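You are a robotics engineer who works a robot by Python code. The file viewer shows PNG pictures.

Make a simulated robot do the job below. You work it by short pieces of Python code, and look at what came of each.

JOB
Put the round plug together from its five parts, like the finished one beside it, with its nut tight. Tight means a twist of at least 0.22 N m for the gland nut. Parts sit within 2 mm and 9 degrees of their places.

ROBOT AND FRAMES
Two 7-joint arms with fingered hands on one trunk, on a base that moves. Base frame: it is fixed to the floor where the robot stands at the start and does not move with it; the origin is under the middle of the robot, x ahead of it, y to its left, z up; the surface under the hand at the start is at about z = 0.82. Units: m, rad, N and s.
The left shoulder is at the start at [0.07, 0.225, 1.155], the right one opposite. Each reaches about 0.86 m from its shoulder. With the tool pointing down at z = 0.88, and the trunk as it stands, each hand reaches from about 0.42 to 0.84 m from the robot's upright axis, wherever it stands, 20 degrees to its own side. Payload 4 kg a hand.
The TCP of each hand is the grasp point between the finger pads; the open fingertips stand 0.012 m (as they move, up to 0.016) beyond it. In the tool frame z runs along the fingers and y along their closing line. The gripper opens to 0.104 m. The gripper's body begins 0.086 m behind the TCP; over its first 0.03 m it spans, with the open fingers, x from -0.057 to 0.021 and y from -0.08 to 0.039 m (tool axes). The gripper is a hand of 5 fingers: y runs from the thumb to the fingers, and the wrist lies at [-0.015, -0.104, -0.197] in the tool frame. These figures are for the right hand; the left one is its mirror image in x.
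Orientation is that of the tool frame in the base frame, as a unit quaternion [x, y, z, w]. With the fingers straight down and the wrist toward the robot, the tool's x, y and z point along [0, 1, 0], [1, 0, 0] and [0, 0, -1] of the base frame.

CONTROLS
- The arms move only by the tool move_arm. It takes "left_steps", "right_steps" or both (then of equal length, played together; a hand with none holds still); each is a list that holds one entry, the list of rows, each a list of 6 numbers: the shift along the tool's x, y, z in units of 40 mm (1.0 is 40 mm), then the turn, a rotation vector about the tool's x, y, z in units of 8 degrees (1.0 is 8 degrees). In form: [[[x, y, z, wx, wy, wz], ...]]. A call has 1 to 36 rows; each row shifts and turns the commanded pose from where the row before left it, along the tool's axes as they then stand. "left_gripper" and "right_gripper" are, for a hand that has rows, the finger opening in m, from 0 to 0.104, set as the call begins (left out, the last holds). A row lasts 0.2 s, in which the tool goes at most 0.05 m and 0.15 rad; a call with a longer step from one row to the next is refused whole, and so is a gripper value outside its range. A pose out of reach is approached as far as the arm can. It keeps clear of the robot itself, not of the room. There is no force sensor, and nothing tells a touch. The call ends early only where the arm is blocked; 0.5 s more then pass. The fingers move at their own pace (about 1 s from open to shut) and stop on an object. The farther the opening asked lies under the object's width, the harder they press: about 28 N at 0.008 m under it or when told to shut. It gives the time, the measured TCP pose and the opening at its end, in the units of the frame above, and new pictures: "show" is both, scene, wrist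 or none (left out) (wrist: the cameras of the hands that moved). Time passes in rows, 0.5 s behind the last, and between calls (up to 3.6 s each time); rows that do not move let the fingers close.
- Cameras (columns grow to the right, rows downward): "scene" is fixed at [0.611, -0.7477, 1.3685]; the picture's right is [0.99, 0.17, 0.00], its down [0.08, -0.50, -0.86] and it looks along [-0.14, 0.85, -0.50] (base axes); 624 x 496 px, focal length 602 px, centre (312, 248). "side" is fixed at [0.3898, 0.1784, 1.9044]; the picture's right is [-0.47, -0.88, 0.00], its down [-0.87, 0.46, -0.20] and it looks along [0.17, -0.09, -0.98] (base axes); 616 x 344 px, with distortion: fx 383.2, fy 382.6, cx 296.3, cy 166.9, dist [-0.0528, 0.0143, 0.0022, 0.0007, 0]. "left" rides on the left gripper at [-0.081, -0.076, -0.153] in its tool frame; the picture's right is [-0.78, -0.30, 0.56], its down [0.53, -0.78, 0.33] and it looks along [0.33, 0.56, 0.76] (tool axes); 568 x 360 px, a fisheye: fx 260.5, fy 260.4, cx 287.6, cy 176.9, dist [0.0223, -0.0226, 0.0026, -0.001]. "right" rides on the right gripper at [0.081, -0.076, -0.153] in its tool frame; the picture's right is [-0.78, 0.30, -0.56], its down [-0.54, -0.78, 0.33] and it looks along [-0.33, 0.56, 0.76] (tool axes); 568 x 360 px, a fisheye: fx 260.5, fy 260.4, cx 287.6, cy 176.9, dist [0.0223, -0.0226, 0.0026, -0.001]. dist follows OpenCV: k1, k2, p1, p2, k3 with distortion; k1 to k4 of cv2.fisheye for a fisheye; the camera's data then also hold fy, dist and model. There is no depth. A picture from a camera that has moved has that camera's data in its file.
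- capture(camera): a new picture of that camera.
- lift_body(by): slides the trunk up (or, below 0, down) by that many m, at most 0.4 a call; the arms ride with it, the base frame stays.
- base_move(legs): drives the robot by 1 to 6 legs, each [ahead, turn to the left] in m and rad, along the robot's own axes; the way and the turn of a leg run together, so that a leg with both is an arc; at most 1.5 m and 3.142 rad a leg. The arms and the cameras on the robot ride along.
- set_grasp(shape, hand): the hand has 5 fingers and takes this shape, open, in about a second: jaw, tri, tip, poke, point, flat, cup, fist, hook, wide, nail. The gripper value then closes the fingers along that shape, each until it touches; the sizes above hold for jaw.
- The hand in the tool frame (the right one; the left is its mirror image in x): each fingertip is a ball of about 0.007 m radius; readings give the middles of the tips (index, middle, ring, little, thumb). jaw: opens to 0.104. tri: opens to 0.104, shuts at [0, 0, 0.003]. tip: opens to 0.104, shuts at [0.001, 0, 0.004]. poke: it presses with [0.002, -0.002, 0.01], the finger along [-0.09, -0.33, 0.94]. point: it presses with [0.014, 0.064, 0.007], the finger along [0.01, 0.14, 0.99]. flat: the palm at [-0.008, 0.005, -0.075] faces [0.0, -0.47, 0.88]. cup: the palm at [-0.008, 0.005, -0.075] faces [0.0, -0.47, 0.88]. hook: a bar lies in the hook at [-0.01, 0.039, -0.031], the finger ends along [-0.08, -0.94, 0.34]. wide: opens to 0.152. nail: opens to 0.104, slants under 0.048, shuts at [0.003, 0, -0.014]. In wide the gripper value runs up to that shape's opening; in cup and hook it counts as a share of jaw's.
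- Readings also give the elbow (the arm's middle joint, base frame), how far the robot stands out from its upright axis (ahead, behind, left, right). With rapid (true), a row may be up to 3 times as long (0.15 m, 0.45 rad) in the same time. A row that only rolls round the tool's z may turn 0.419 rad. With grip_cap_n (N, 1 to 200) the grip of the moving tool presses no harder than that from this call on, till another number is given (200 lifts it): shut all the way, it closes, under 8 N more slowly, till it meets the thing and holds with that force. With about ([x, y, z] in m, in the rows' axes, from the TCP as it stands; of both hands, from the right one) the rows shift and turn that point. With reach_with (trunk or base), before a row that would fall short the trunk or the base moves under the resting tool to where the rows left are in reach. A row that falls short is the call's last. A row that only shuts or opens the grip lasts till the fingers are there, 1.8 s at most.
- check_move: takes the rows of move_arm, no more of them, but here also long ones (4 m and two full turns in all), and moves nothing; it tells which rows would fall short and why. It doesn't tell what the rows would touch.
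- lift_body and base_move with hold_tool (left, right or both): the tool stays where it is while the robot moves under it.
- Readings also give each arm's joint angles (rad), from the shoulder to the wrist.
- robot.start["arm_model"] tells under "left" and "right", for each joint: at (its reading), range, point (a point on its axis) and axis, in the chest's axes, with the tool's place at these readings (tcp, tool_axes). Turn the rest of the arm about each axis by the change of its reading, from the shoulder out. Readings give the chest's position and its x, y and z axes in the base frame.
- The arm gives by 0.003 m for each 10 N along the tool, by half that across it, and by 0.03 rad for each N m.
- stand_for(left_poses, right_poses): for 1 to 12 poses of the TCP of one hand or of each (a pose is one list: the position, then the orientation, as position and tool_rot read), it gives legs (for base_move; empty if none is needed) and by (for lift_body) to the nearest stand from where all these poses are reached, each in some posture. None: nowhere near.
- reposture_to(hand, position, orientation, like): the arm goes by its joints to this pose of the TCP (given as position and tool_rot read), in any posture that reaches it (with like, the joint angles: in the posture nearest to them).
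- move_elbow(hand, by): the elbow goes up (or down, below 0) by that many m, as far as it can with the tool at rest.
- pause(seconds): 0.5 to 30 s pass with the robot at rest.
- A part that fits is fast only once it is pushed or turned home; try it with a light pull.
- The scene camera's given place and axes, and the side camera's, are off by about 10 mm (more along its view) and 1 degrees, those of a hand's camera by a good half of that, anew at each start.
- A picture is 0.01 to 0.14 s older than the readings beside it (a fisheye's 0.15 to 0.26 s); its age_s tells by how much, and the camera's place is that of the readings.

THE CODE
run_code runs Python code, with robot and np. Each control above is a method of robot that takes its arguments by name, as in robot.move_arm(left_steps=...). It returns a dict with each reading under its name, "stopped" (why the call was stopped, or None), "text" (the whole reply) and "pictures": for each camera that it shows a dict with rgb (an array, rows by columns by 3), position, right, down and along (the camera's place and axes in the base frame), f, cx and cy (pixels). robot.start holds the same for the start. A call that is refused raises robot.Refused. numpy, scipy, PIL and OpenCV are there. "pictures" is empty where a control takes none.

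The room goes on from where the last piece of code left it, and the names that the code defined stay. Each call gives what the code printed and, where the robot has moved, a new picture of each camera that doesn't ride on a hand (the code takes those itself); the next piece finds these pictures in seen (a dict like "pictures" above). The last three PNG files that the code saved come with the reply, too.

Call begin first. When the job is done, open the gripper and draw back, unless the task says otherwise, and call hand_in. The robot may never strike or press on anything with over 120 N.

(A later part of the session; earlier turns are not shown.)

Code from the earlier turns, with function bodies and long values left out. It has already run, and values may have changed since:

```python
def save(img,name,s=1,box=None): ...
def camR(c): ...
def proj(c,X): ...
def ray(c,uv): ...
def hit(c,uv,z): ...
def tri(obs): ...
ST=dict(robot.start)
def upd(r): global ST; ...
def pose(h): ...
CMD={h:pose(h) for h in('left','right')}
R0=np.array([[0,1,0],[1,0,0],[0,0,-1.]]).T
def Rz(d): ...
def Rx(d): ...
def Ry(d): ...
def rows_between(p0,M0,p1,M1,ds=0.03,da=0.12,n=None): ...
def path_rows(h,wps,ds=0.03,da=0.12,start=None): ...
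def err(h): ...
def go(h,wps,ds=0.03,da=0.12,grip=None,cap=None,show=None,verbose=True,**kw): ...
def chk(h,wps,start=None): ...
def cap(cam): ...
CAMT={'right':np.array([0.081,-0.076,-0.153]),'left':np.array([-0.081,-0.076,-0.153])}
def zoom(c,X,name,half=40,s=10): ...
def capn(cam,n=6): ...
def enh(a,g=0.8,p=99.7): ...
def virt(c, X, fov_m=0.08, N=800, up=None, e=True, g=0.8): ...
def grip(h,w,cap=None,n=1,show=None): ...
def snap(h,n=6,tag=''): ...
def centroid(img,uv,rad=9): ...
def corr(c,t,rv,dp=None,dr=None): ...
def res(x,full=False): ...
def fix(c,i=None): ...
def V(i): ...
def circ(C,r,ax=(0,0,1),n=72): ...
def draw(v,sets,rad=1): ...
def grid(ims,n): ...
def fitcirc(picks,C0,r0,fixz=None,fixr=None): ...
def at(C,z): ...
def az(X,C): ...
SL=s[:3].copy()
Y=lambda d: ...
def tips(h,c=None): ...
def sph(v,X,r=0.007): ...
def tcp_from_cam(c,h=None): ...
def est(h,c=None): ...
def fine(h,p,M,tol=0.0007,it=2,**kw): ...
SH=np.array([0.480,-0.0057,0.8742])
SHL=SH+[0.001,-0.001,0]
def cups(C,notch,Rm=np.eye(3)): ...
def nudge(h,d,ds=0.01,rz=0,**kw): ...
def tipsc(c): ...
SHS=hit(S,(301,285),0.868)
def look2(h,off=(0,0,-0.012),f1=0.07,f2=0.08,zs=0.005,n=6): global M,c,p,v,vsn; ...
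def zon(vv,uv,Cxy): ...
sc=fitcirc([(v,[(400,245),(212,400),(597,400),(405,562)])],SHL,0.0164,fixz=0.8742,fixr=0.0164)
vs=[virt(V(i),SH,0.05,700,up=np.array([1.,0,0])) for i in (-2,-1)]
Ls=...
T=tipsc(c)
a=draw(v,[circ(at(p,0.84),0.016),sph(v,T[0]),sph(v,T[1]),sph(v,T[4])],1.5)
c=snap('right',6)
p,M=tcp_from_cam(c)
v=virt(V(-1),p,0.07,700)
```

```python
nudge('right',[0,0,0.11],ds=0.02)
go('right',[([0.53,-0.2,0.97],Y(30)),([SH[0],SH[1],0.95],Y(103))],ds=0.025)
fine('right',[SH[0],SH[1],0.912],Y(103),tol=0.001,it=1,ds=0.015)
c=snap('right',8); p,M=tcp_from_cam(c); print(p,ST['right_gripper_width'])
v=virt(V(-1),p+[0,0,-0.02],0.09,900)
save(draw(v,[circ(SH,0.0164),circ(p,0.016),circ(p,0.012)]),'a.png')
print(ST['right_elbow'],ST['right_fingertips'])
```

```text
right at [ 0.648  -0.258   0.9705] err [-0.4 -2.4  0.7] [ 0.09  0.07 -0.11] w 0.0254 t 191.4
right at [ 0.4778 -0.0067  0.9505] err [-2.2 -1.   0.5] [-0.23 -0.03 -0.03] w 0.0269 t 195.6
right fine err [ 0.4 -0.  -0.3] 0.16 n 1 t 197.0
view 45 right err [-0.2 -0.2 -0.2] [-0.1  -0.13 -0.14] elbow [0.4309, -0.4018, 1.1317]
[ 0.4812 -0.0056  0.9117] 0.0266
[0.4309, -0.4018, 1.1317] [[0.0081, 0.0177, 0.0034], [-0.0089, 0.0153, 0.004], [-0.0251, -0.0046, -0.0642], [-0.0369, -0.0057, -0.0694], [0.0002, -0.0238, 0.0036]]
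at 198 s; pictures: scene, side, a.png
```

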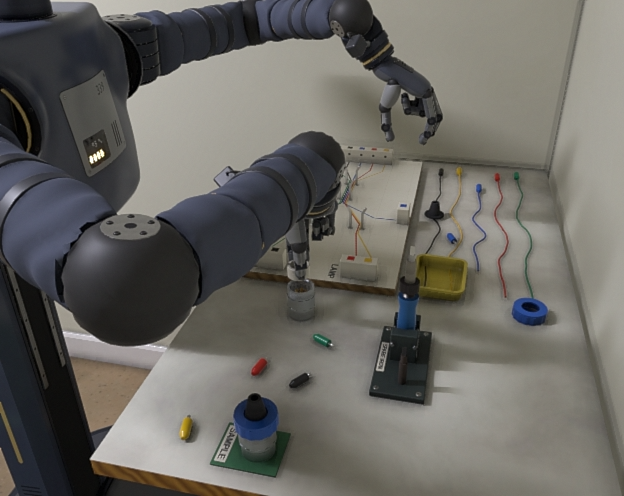

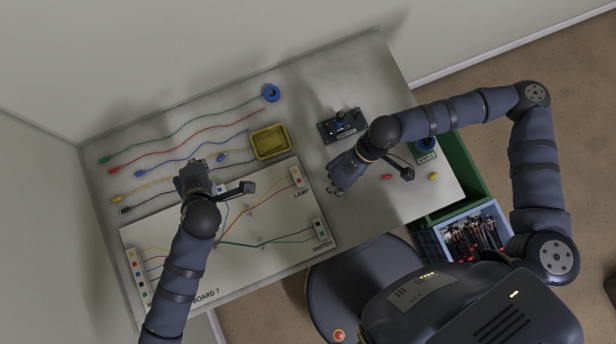

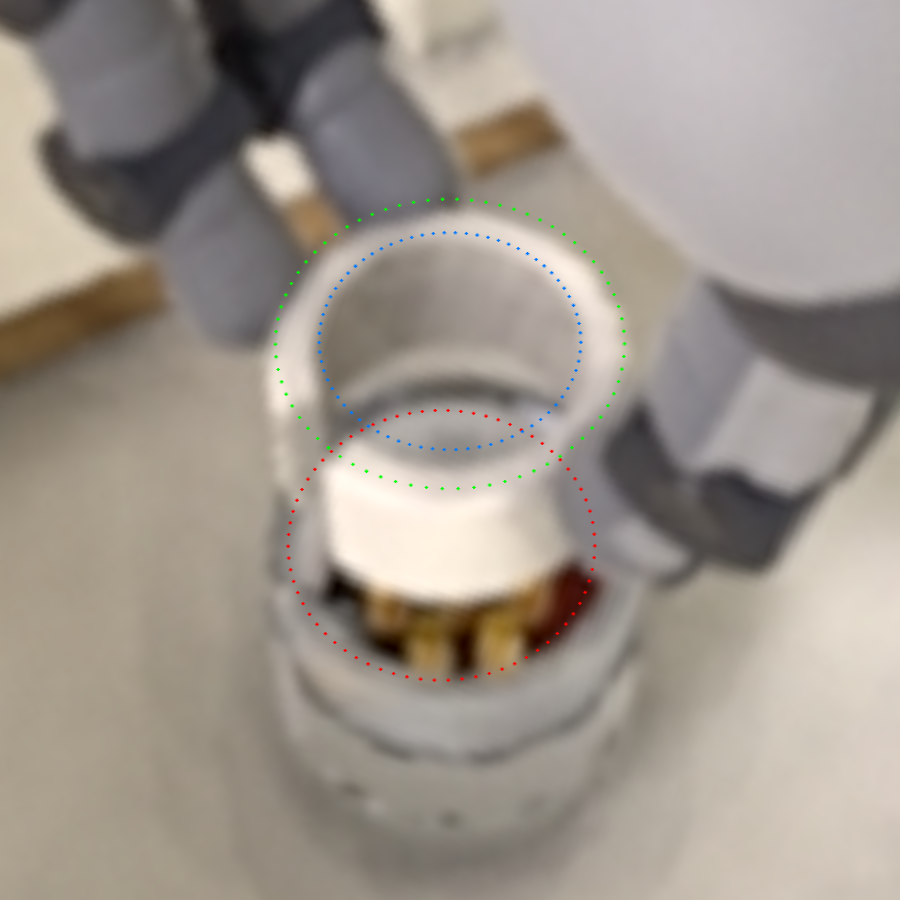

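```python
sl=fitcirc([(v,[(450,236),(316,350),(582,345),(450,462)])],p,0.012,fixz=p[2]-0.0003)
print('near edge',az(hit(v,(328,462),p[2]),sl),az(hit(v,(327,568),p[2]-0.018),sl),'far',az(hit(v,(283,412),p[2]),sl))
Ml=Rz(-5)@Rx(25)@R0; print(Ml@CAMT['left'])
Ls=[([0.50,0.24,0.98],Ml),([0.455,0.185,0.935],Ml)]
rr=chk('left',Ls)
if rr['text'].startswith('every'):
    go('left',Ls); cl=snap('left',8); print(cl['position'])
    vl=virt(V(-1),[SH[0],SH[1],0.89],0.09,800)
    s=capn('scene',8); vsn=virt(s,SHS+[0,0,0.015],0.09,800)
    save(np.hstack([draw(vl,[circ(SH,0.0164),circ(sl[:3],0.016)]),vsn['rgb']]),'a.png')
```

```text
fit [ 0.4808 -0.0061  0.9117  0.0123] rms mm 0.11
near edge (np.float64(-162.8), np.float64(0.0166)) (np.float64(-162.9), np.float64(0.018)) far (np.float64(173.9), np.float64(0.0166))
[-0.0877 -0.1309  0.1044]
left hand would fall short: row 2 (row 2: joint 4 at its end (1 is at the shoulder); short by 0.063 m and 0.0 rad; the last pose is in reach with the trunk moved by 0.1 m; with reach_with the robot looks for a place from which the rows are in reach)
left fingertips at the last pose, as now bent (base frame): [[0.482, 0.175, 0.93], [0.484, 0.19, 0.937], [0.448, 0.184, 0.998], [0.447, 0.191, 1.009], [0.426, 0.188, 0.935]]
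at 198 s; pictures: scene, side
```

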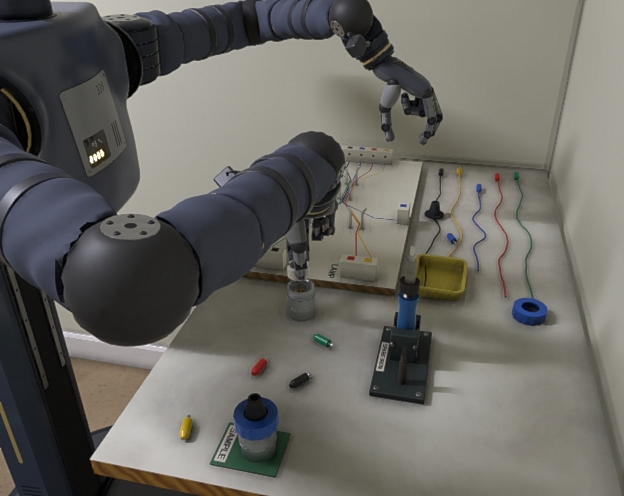

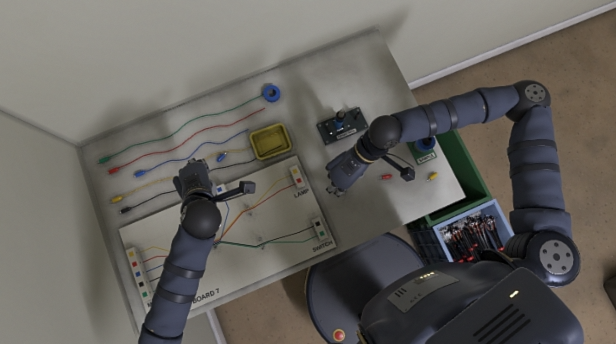

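```python
nudge('right',[0.0,-0.0005,-0.014],rz=-2,ds=0.005)
look2('right',off=(0,0,-0.014),zs=0.008)
```

```text
right at [ 0.4789 -0.0056  0.8984] err [-1.1  0.6  0.4] [ 0.01 -0.11  0.14] w 0.0266 t 198.8
view 46 right err [-1.   0.6  0.6] [ 0.01 -0.11  0.14] elbow [0.4308, -0.4021, 1.136]
cam tcp [ 0.478  -0.0064  0.8977] meas [ 0.479  -0.0056  0.8986] w 0.0266
at 199 s; pictures: scene, side, a.png
```

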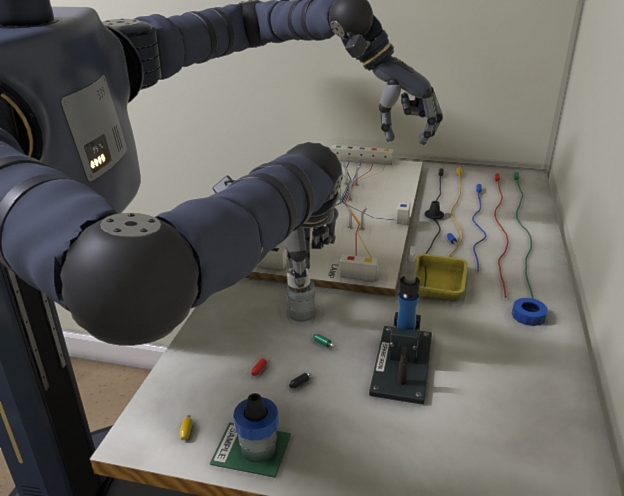

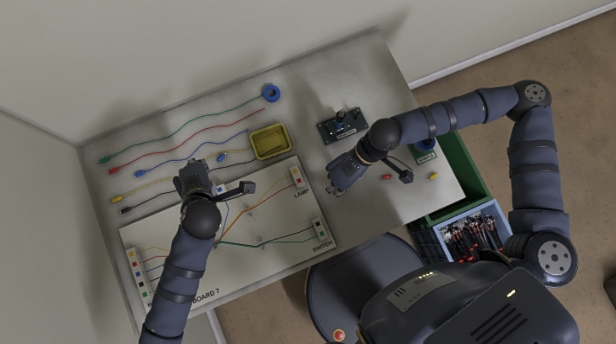

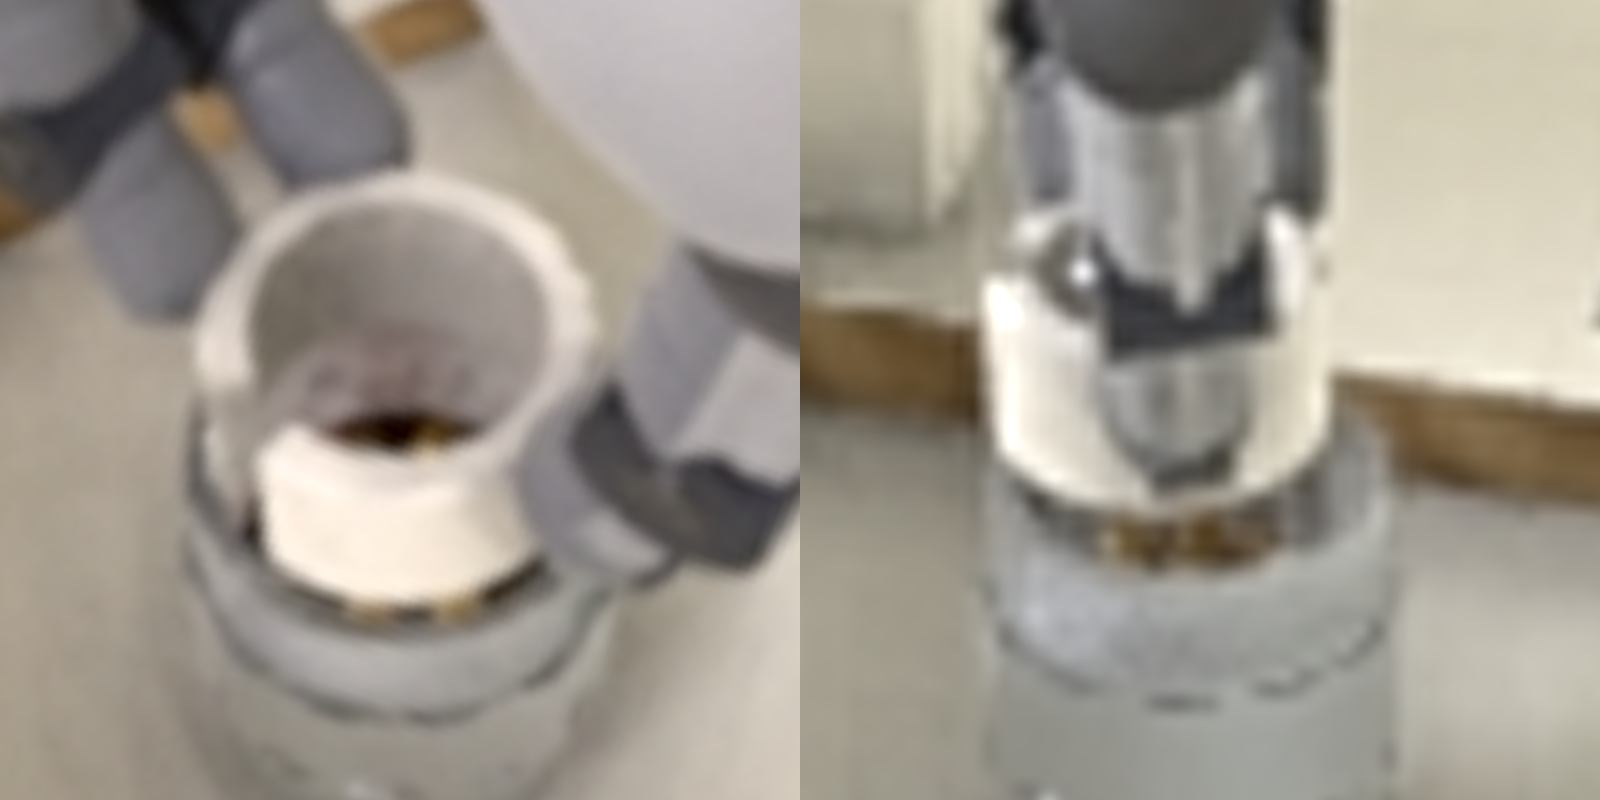

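```python
nudge('right',[0.0026,0.0020,-0.004],ds=0.003)
look2('right',off=(0,0,-0.014),zs=0.008)
```

```text
right at [ 0.4823 -0.0053  0.8949] err [-0.3 -1.1  0.9] [0.   0.   0.14] w 0.0266 t 200.0
view 47 right err [-0.5 -1.1  0.9] [0.   0.   0.14] elbow [0.4306, -0.4028, 1.135]
cam tcp [ 0.4821 -0.0053  0.8945] meas [ 0.4821 -0.0053  0.8949] w 0.0266
at 201 s; pictures: scene, side, a.png
```

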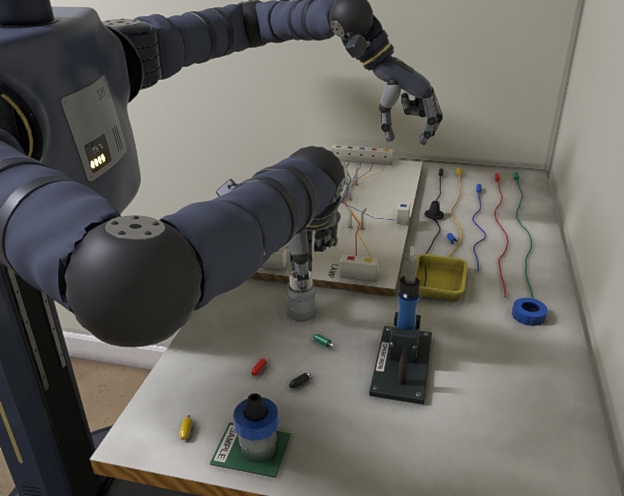

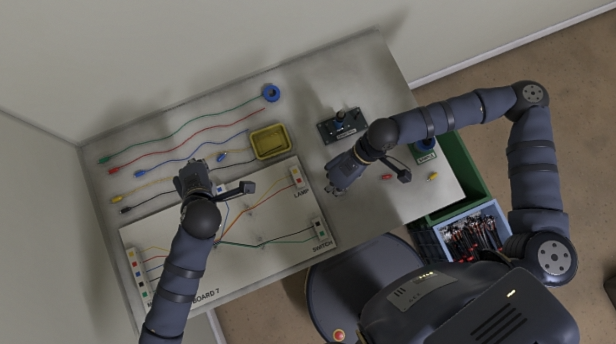

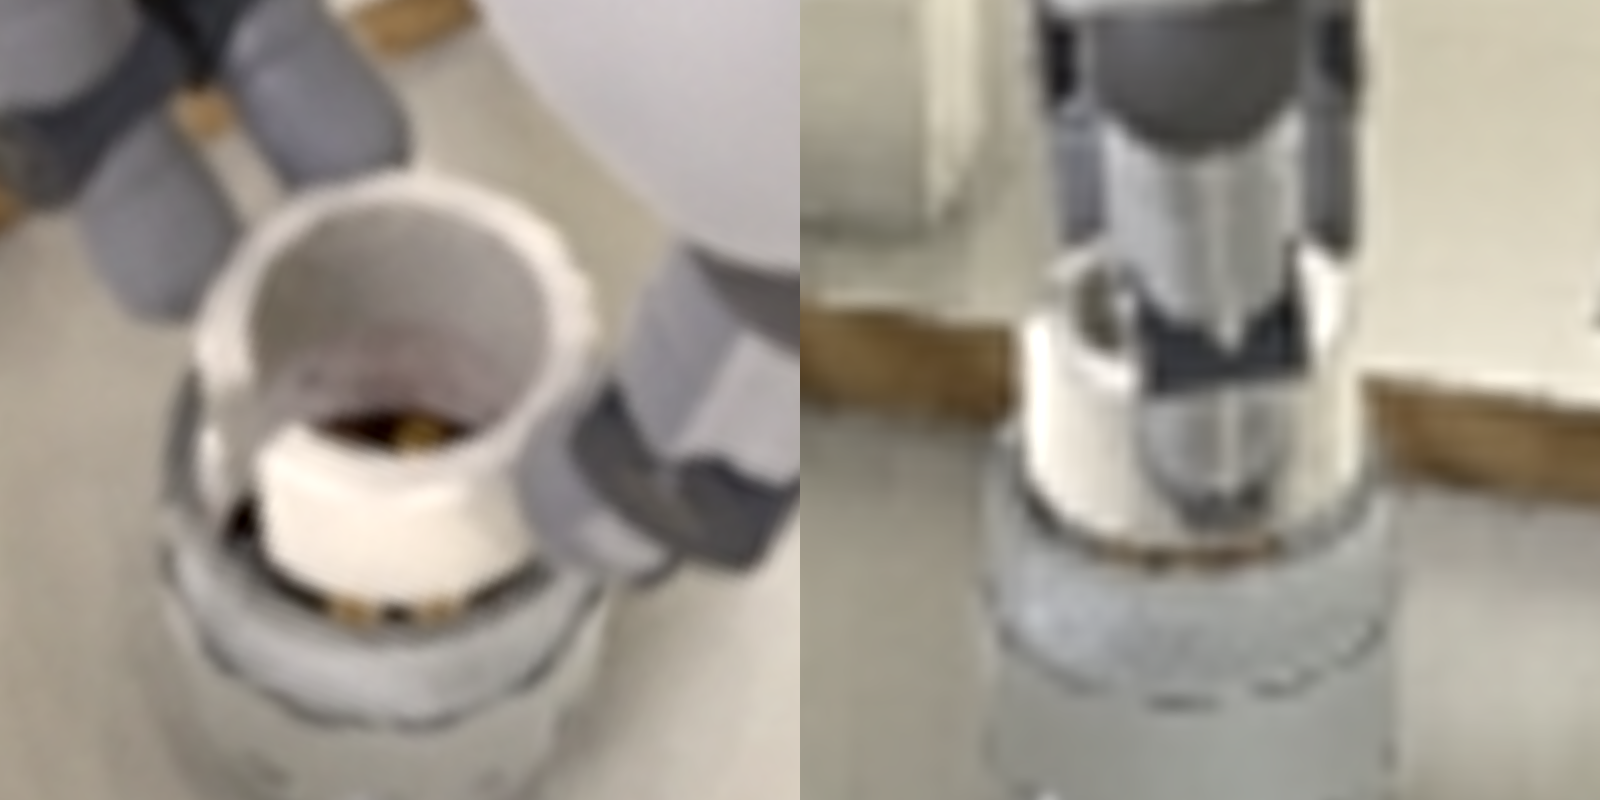

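```python
nudge('right',[-0.0005,0.0009,-0.006],ds=0.002)
look2('right',off=(0,0,-0.014),zs=0.008)
```

```text
right at [ 0.4836 -0.0046  0.8881] err [ 1.5 -1.3  0.1] [0.   0.   0.14] w 0.0266 t 201.7
view 48 right err [ 1.5 -1.4  0.2] [0.   0.   0.14] elbow [0.43, -0.3987, 1.1283]
cam tcp [ 0.4839 -0.0049  0.8882] meas [ 0.4836 -0.0047  0.8882] w 0.0266
at 202 s; pictures: scene, side, a.png
```

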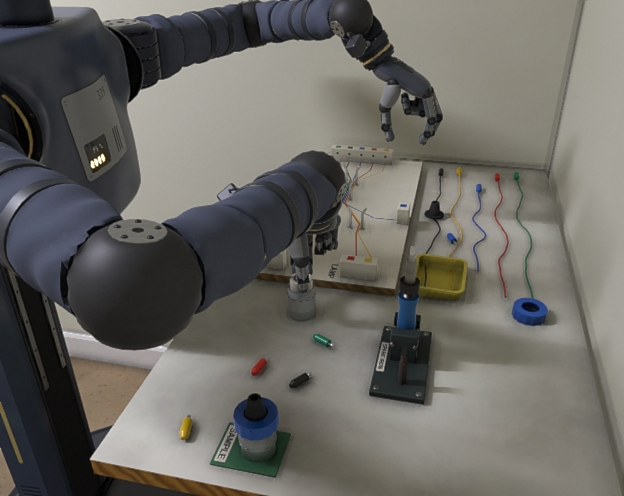

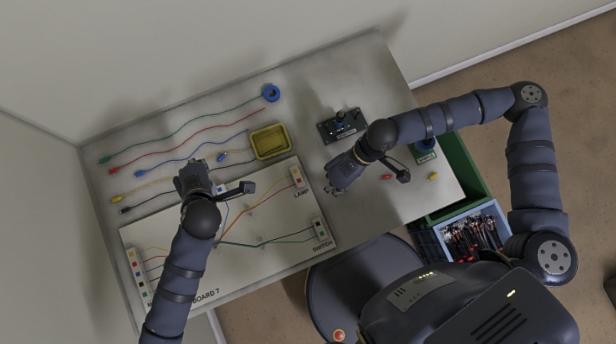

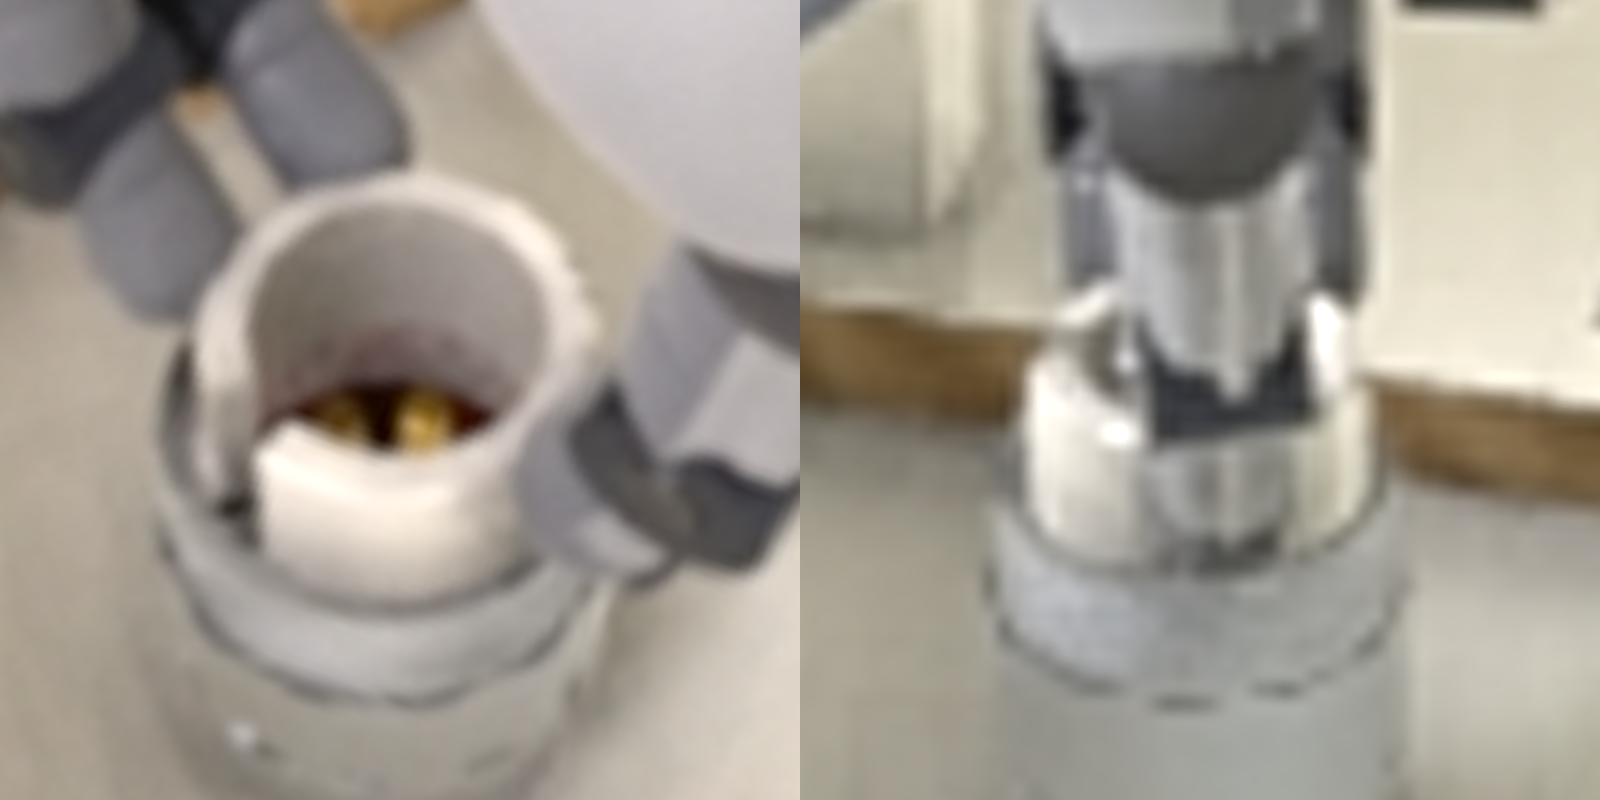

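```python
nudge('right',[-0.0007,0.0003,-0.004],ds=0.002)
look2('right',off=(0,0,-0.014),zs=0.008)
```

```text
right at [ 0.4828 -0.0037  0.8841] err [ 1.4 -0.7  0.1] [0.   0.   0.14] w 0.0266 t 203.1
view 49 right err [-0.6 -0.5  0.4] [0.   0.   0.14] elbow [0.4314, -0.3975, 1.1267]
cam tcp [ 0.4825 -0.0043  0.8848] meas [ 0.4808 -0.0035  0.8844] w 0.0266
at 204 s; pictures: scene, side, a.png
```

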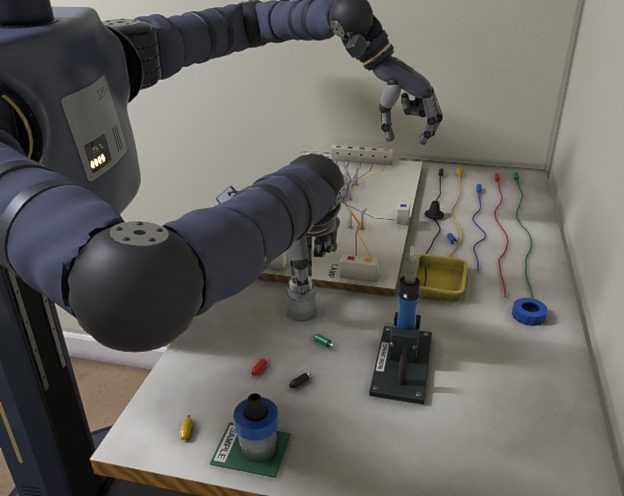

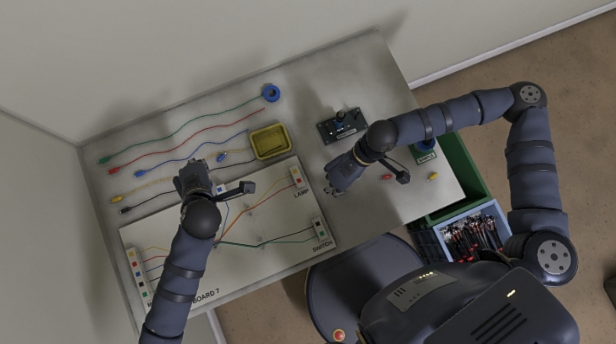

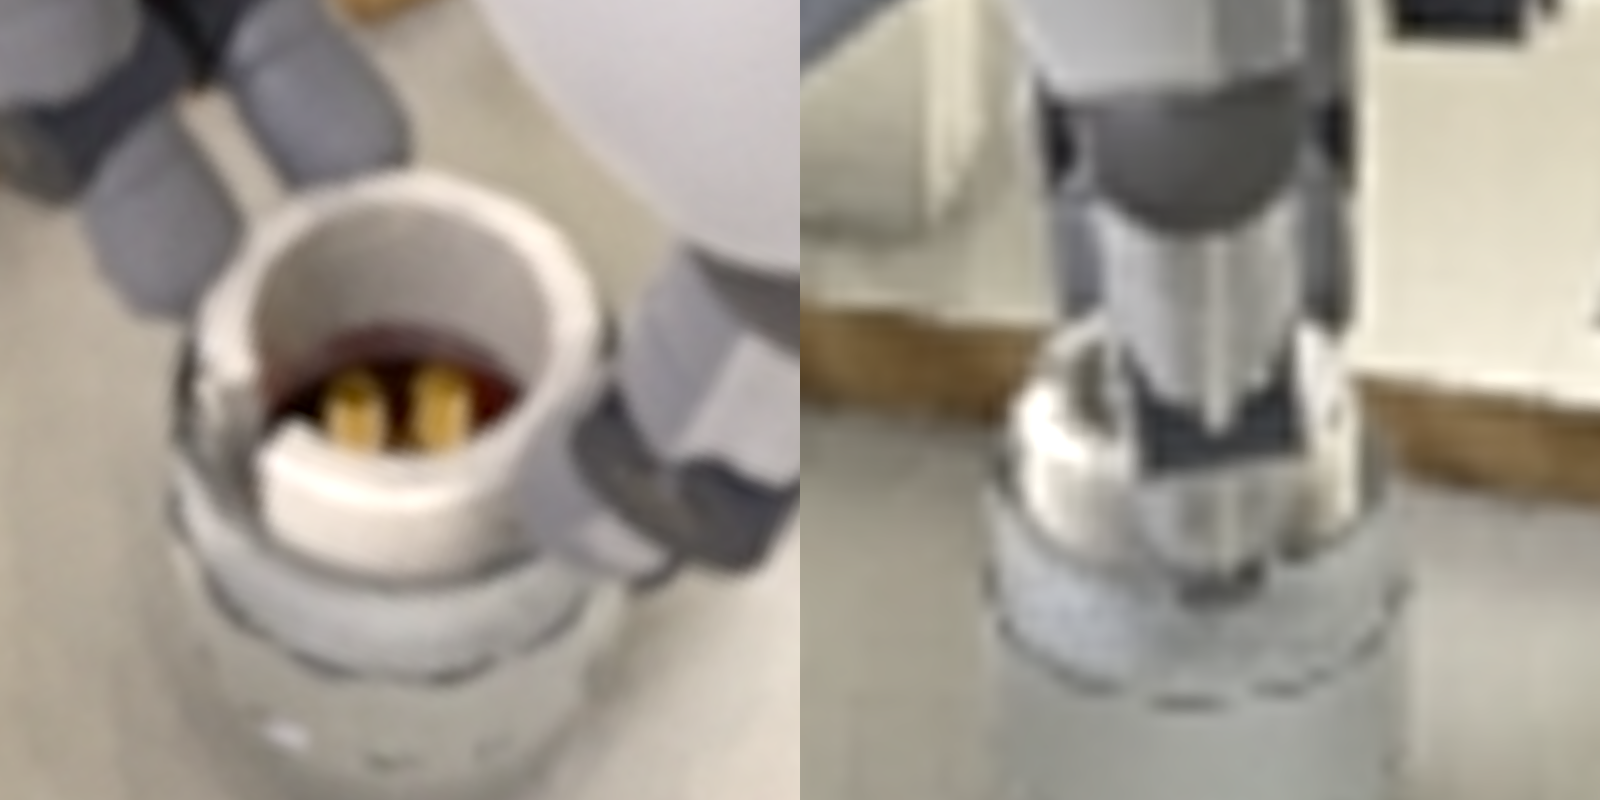

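```python
nudge('right',[0.0003,0,-0.001],ds=0.002)
grip('right',0.044,n=2)
nudge('right',[0,0,0.015],ds=0.008)
look2('right',off=(0,0,-0.026),zs=0.004)
```

```text
right at [ 0.4815 -0.0031  0.8832] err [-0.2 -0.1  0.2] [0.   0.   0.14] w 0.0269 t 203.9
right w 0.0439 tips [[0.0091, 0.0293, 0.0037], [-0.0088, 0.0289, 0.004], [-0.0253, -0.0073, -0.0557], [-0.0354, -0.0091, -0.0639], [0.0004, -0.0299, 0.0027]]
right at [ 0.4823 -0.0039  0.8978] err [ 0.6 -0.9 -0.2] [ 0.01 -0.11  0.14] w 0.0439 t 206.1
view 50 right err [ 0.8 -0.8 -0.2] [ 0.01 -0.11  0.14] elbow [0.4304, -0.4003, 1.1329]
cam tcp [ 0.4828 -0.0045  0.8968] meas [ 0.4825 -0.0038  0.8978] w 0.0439
at 207 s; pictures: scene, side, a.png
```

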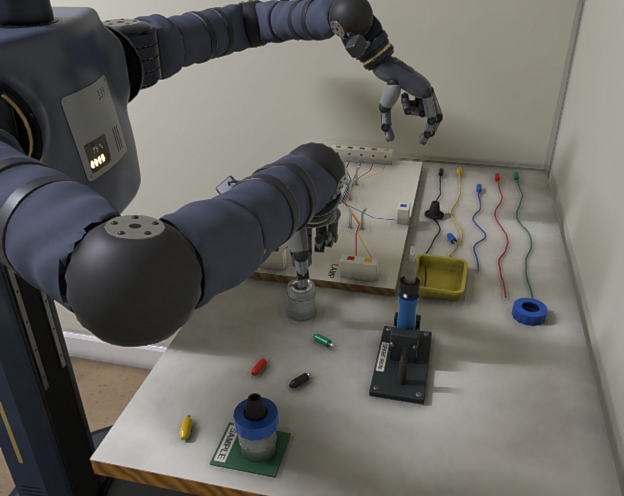

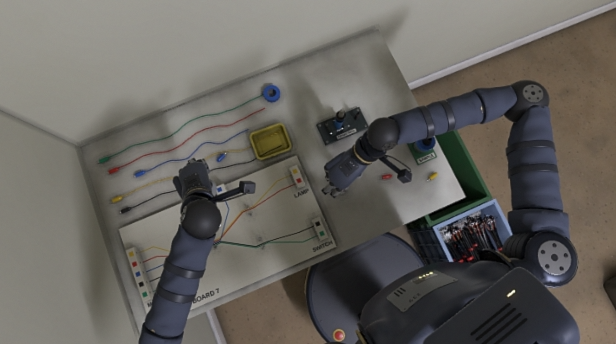

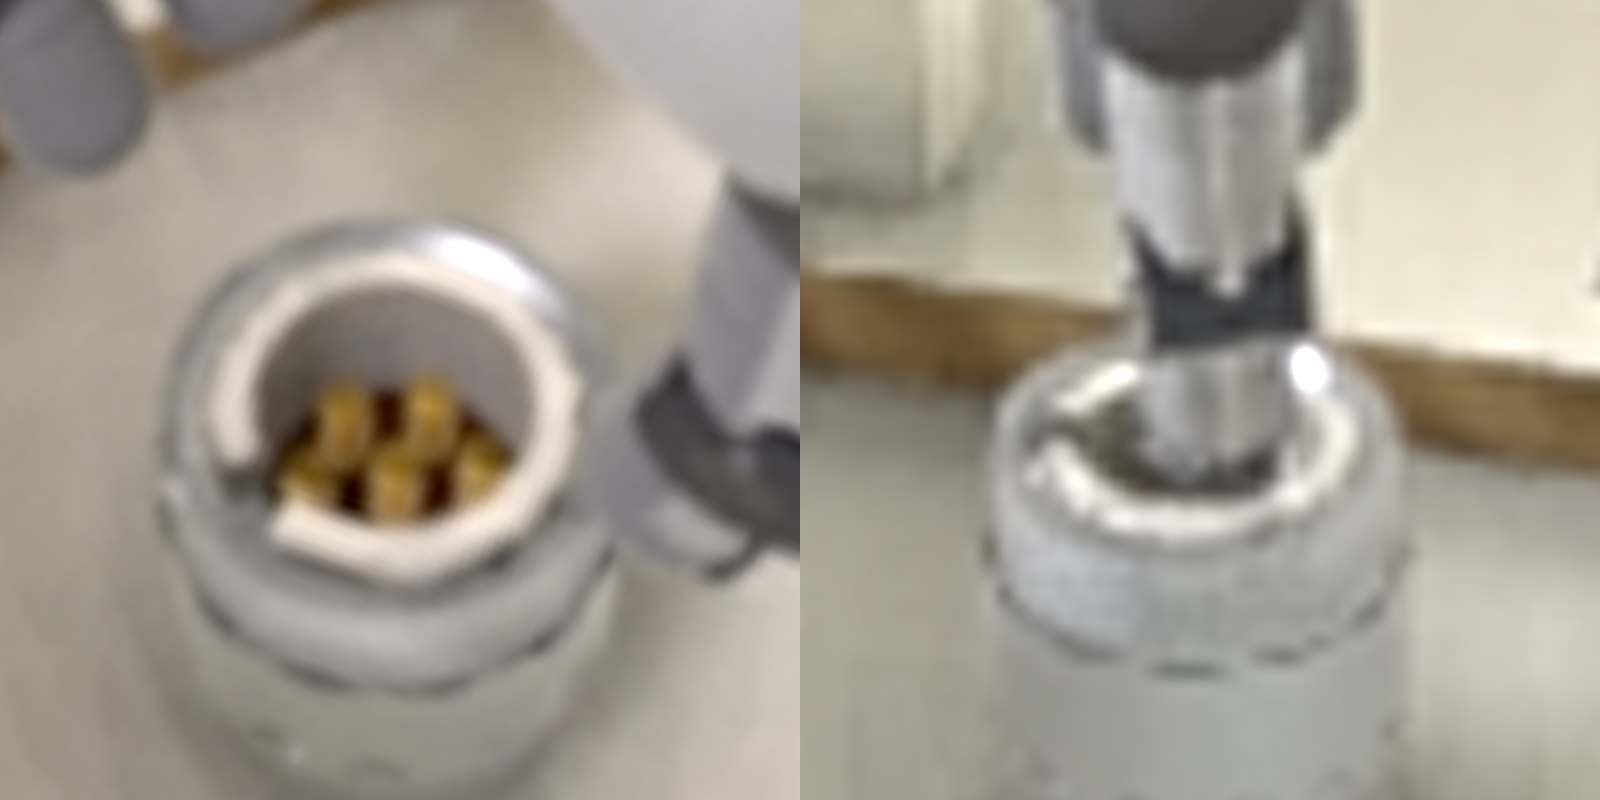

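```python
nudge('right',[0,0,0.06],ds=0.02)
go('right',[([0.50,-0.14,1.05],Y(60)),([0.52,-0.26,1.17],Y(20))])
CMD['left']=est('left')
BT=np.array([0.684,0.347,0.84])
grip('left',0.04)
go('left',[([BT[0],BT[1],0.93],Y(20)),([BT[0],BT[1],0.885],Y(20))]); snap('left',6)
go('left',[([BT[0],BT[1],0.885],Y(-30))]); snap('left',6)
vb=[virt(V(i),BT-[0,0,0.005],0.07,520) for i in (1,-2,-1)]
save(grid([v['rgb'] for v in vb],3),'a.png')
```

```text
right at [ 0.4835 -0.0052  0.957 ] err [ 1.8 -2.2 -1. ] [ 0.01 -0.11  0.14] w 0.0439 t 207.6
right at [ 0.5205 -0.2597  1.1718] err [0.5 0.3 1.8] [0.13 0.19 0.04] w 0.0439 t 210.5
left w 0.0404 tips [[-0.0088, 0.027, 0.0038], [0.0096, 0.0267, 0.0035], [0.0248, -0.0067, -0.0552], [0.0356, -0.0077, -0.0615], [-0.0004, -0.0267, 0.003]]
left at [0.6815 0.3497 0.884 ] err [-2.5  2.7 -1. ] [0.2  0.28 0.2 ] w 0.0399 t 212.8
view 51 left err [-2.9  3.  -1.1] [0.2  0.28 0.2 ] elbow [0.3243, 0.5029, 1.1108]
left at [0.6822 0.351  0.8826] err [-1.8  4.  -2.4] [ 0.31 -0.08  0.1 ] w 0.0399 t 215.3
view 52 left err [-2.3  3.8 -2.5] [ 0.31 -0.08  0.26] elbow [0.3022, 0.5163, 1.1175]
at 216 s; pictures: scene, side, a.png
```

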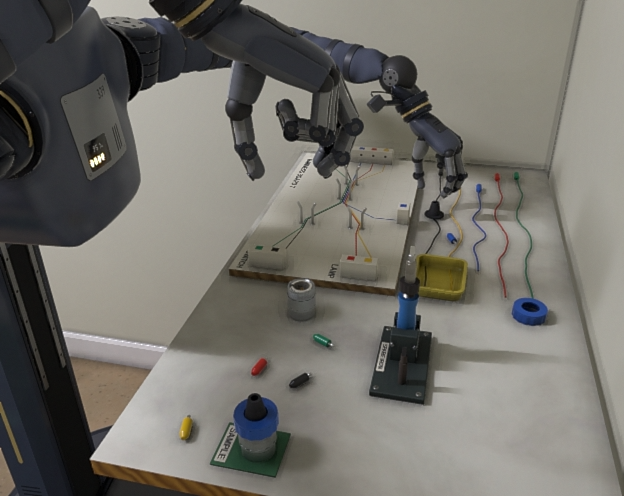

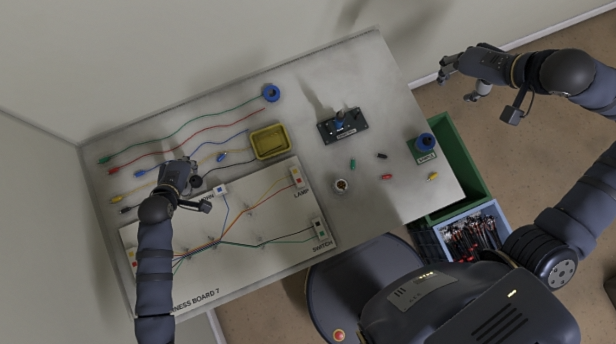

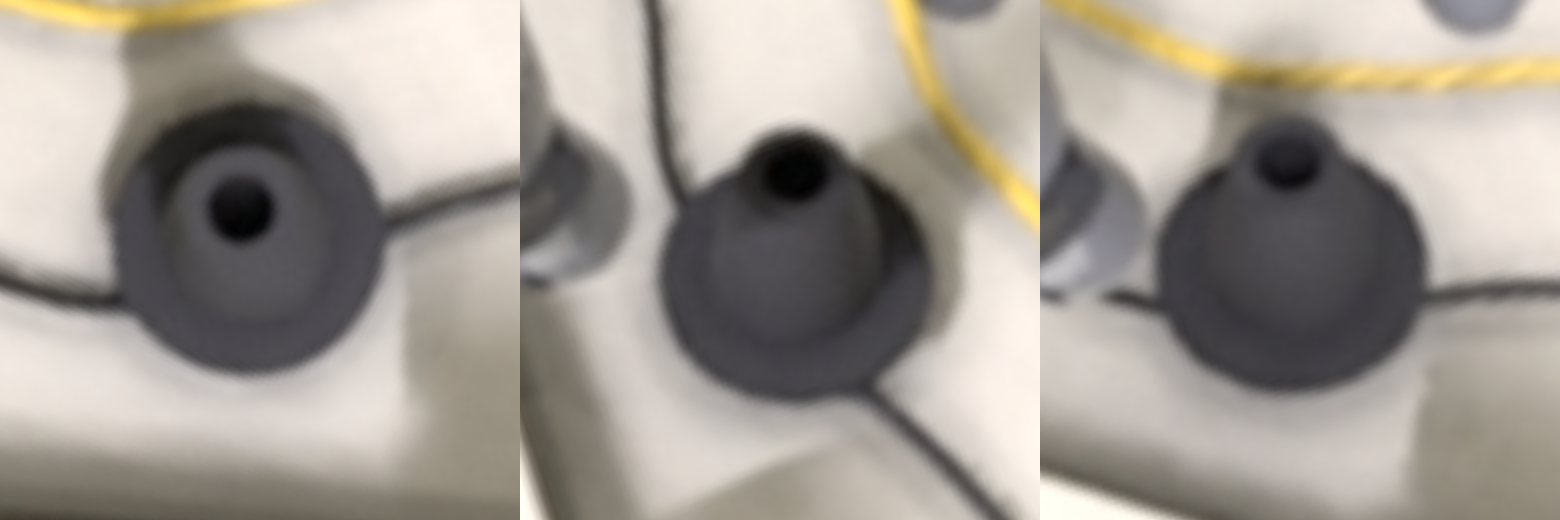

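```python
t1=tri(list(zip(vb,[(241,207),(275,170),(247,161)]))); t2=tri(list(zip(vb,[(248,238),(276,280),(251,268)]))); print(t1,t2)
print(fitcirc([(vb[0],[(113,238),(384,238),(248,102),(248,374)])],t2[0],0.018,fixz=t2[0][2]))
BT=np.array([(t1[0][0]+t2[0][0])/2,(t1[0][1]+t2[0][1])/2,t1[0][2]]); print(BT)
fine('left',[BT[0],BT[1],0.862],Y(-30),tol=0.001,it=1,ds=0.015)
c=snap('left',6); T=tipsc(c); print(tcp_from_cam(c)[0])
v=virt(V(-1),BT,0.08,800)
save(draw(v,[circ(BT,0.0042),circ(at(BT,t2[0][2]),0.0185),sph(v,T[0]),sph(v,T[1]),sph(v,T[4])],1.5),'a.png')
```

```text
(array([0.6879, 0.3493, 0.8525]), [array([-2.3,  4.1]), array([ 4.1, -2.7]), array([2.3, 1.6])]) (array([0.6881, 0.349 , 0.8235]), [array([-1.1,  2.7]), array([ 3.7, -4. ]), array([2.1, 3.2])])
fit [0.6887 0.3488 0.8235 0.0194] rms mm 0.1
[0.6887 0.3488 0.8235 0.0194]
[0.688  0.3491 0.8525]
left fine err [1.  0.  0.6] 0.43 n 1 t 217.0
view 53 left err [1.  0.5 0.9] [-0.2  -0.11 -0.41] elbow [0.3153, 0.5084, 1.1083]
[0.6886 0.3492 0.8618]
at 218 s; pictures: scene, side, a.png
```

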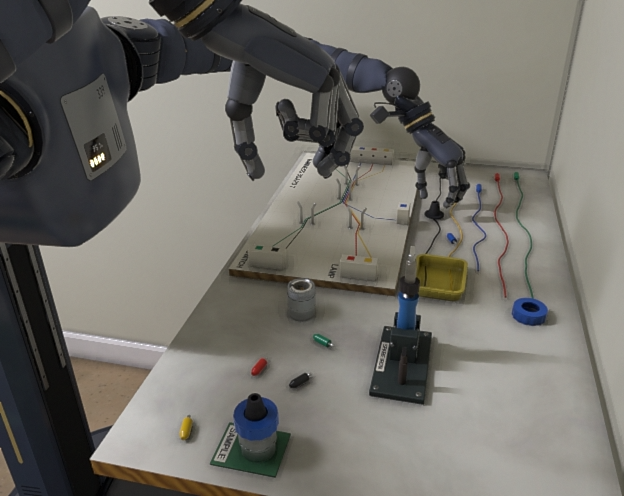

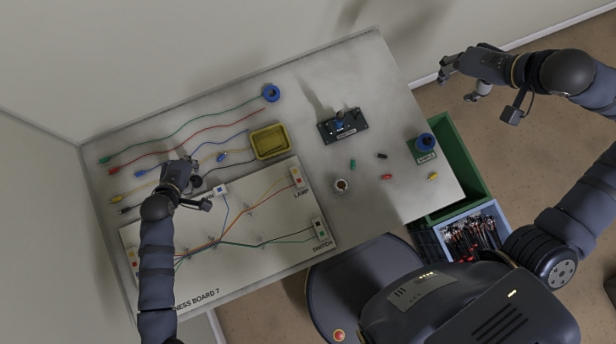

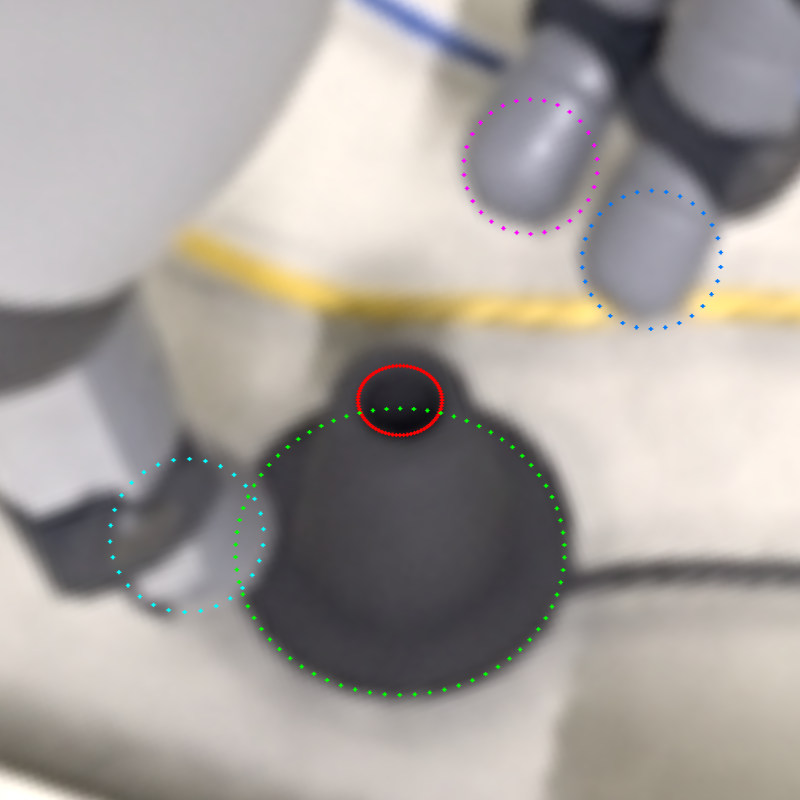

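```python
nudge('left',[-0.0004,-0.0003,-0.0205],ds=0.007)
grip('left',0.0,cap=6,n=3)
c=snap('left',6); p,M=tcp_from_cam(c); print(p); ZG=(p[2]+c['meas'][0][2])/2
a=virt(V(-1),p,0.08,700)['rgb']
nudge('left',[0,0,0.025],ds=0.007)
c=snap('left',6); p,M=tcp_from_cam(c); print(p,ST['left_gripper_width'],ST['left_fingertips'])
save(np.hstack([a,virt(V(-1),p,0.08,700)['rgb']]),'a.png')
```

```text
left at [0.6885 0.3491 0.8425] err [0.9 0.3 1. ] [-0.2  -0.11 -0.41] w 0.0399 t 218.6
left w 0.0121 tips [[-0.0088, 0.0129, 0.0041], [0.0089, 0.0131, 0.0032], [0.0256, -0.0066, -0.0605], [0.036, -0.0081, -0.0658], [-0.0006, -0.0153, 0.0034]]
view 54 left err [ 1.8 -0.1  1.9] [-0.2  -0.11 -0.41] elbow [0.315, 0.5073, 1.1042]
[0.6876 0.3485 0.8426]
left at [0.6896 0.3493 0.8684] err [2.  0.5 1.9] [-0.2  -0.11 -0.41] w 0.0121 t 222.4
view 55 left err [2.  0.6 2. ] [-0.2  -0.11 -0.41] elbow [0.3149, 0.5088, 1.1084]
[0.6881 0.348  0.8676] 0.0121 [[-0.0088, 0.0129, 0.0041], [0.0089, 0.0131, 0.0032], [0.0247, -0.0063, -0.0626], [0.0359, -0.0067, -0.0679], [-0.0006, -0.0153, 0.0034]]
at 223 s; pictures: scene, side, a.png
```

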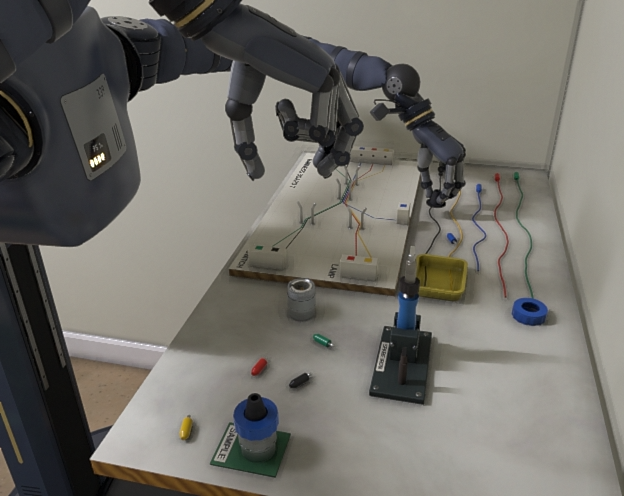

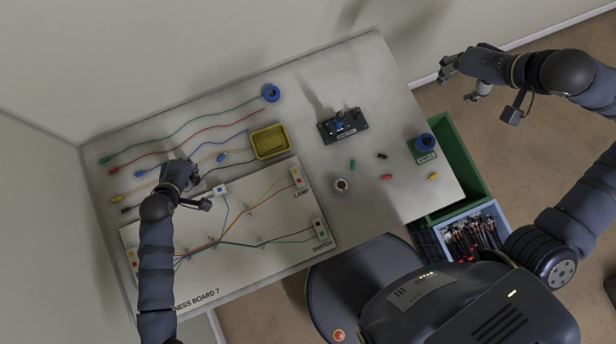

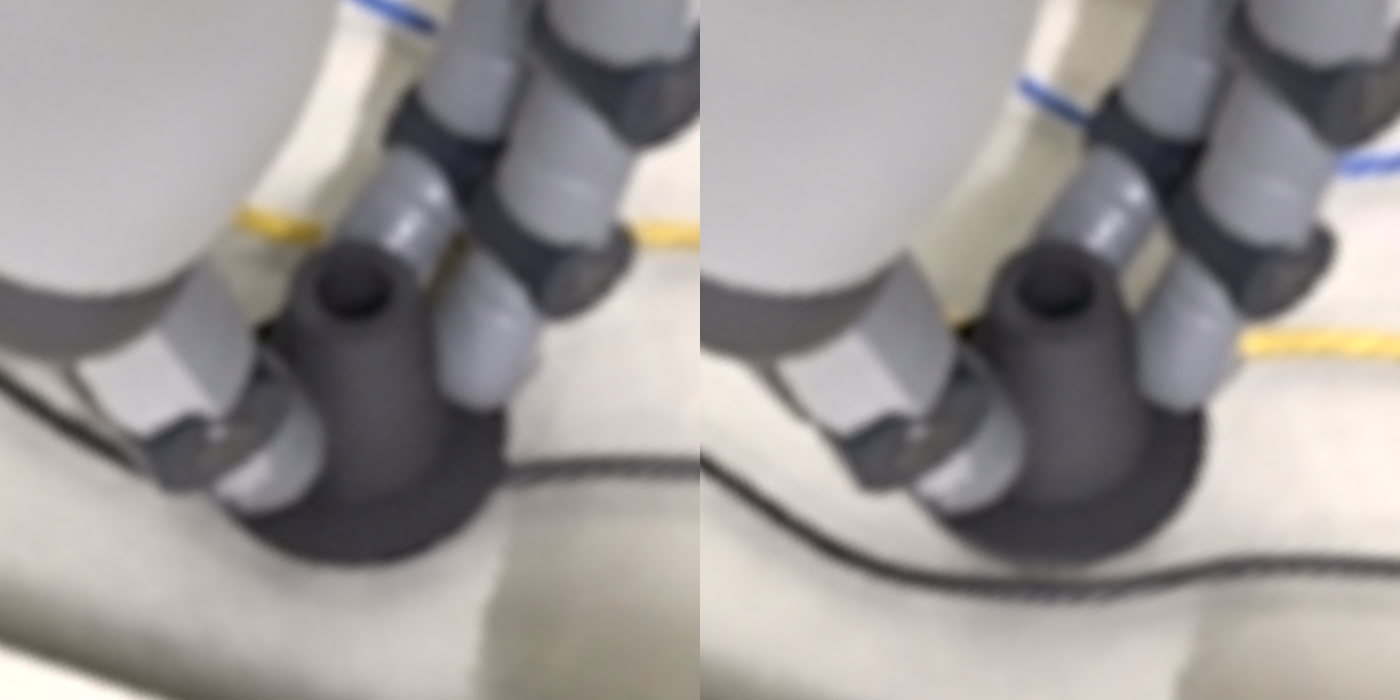

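```python
nudge('left',[0,0,0.09],ds=0.02)
go('left',[([0.58,0.17,0.96],Y(-35)),([0.480,-0.006,0.95],Y(-35))],ds=0.025)
fine('left',[0.4795,-0.0065,0.905],Y(-35),tol=0.001,it=1,ds=0.012)
look2('left',off=(0,0,-0.02),f1=0.08,zs=0.008)
```

```text
left at [0.6869 0.3479 0.9557] err [-0.7 -0.9 -0.8] [-0.17  0.3  -0.41] w 0.0121 t 224.2
left at [ 0.4781 -0.0041  0.9517] err [-1.9  1.9  1.7] [-0.15  0.05 -0.33] w 0.0123 t 228.3
left fine err [-0.5  0.8 -0.1] 0.35 n 1 t 230.2
view 56 left err [ 0.1  1.1 -0.1] [0.2  0.11 0.28] elbow [0.4409, 0.3736, 1.0978]
cam tcp [ 0.4783 -0.0062  0.9048] meas [ 0.4796 -0.0054  0.9049] w 0.0136
at 231 s; pictures: scene, side, a.png
```

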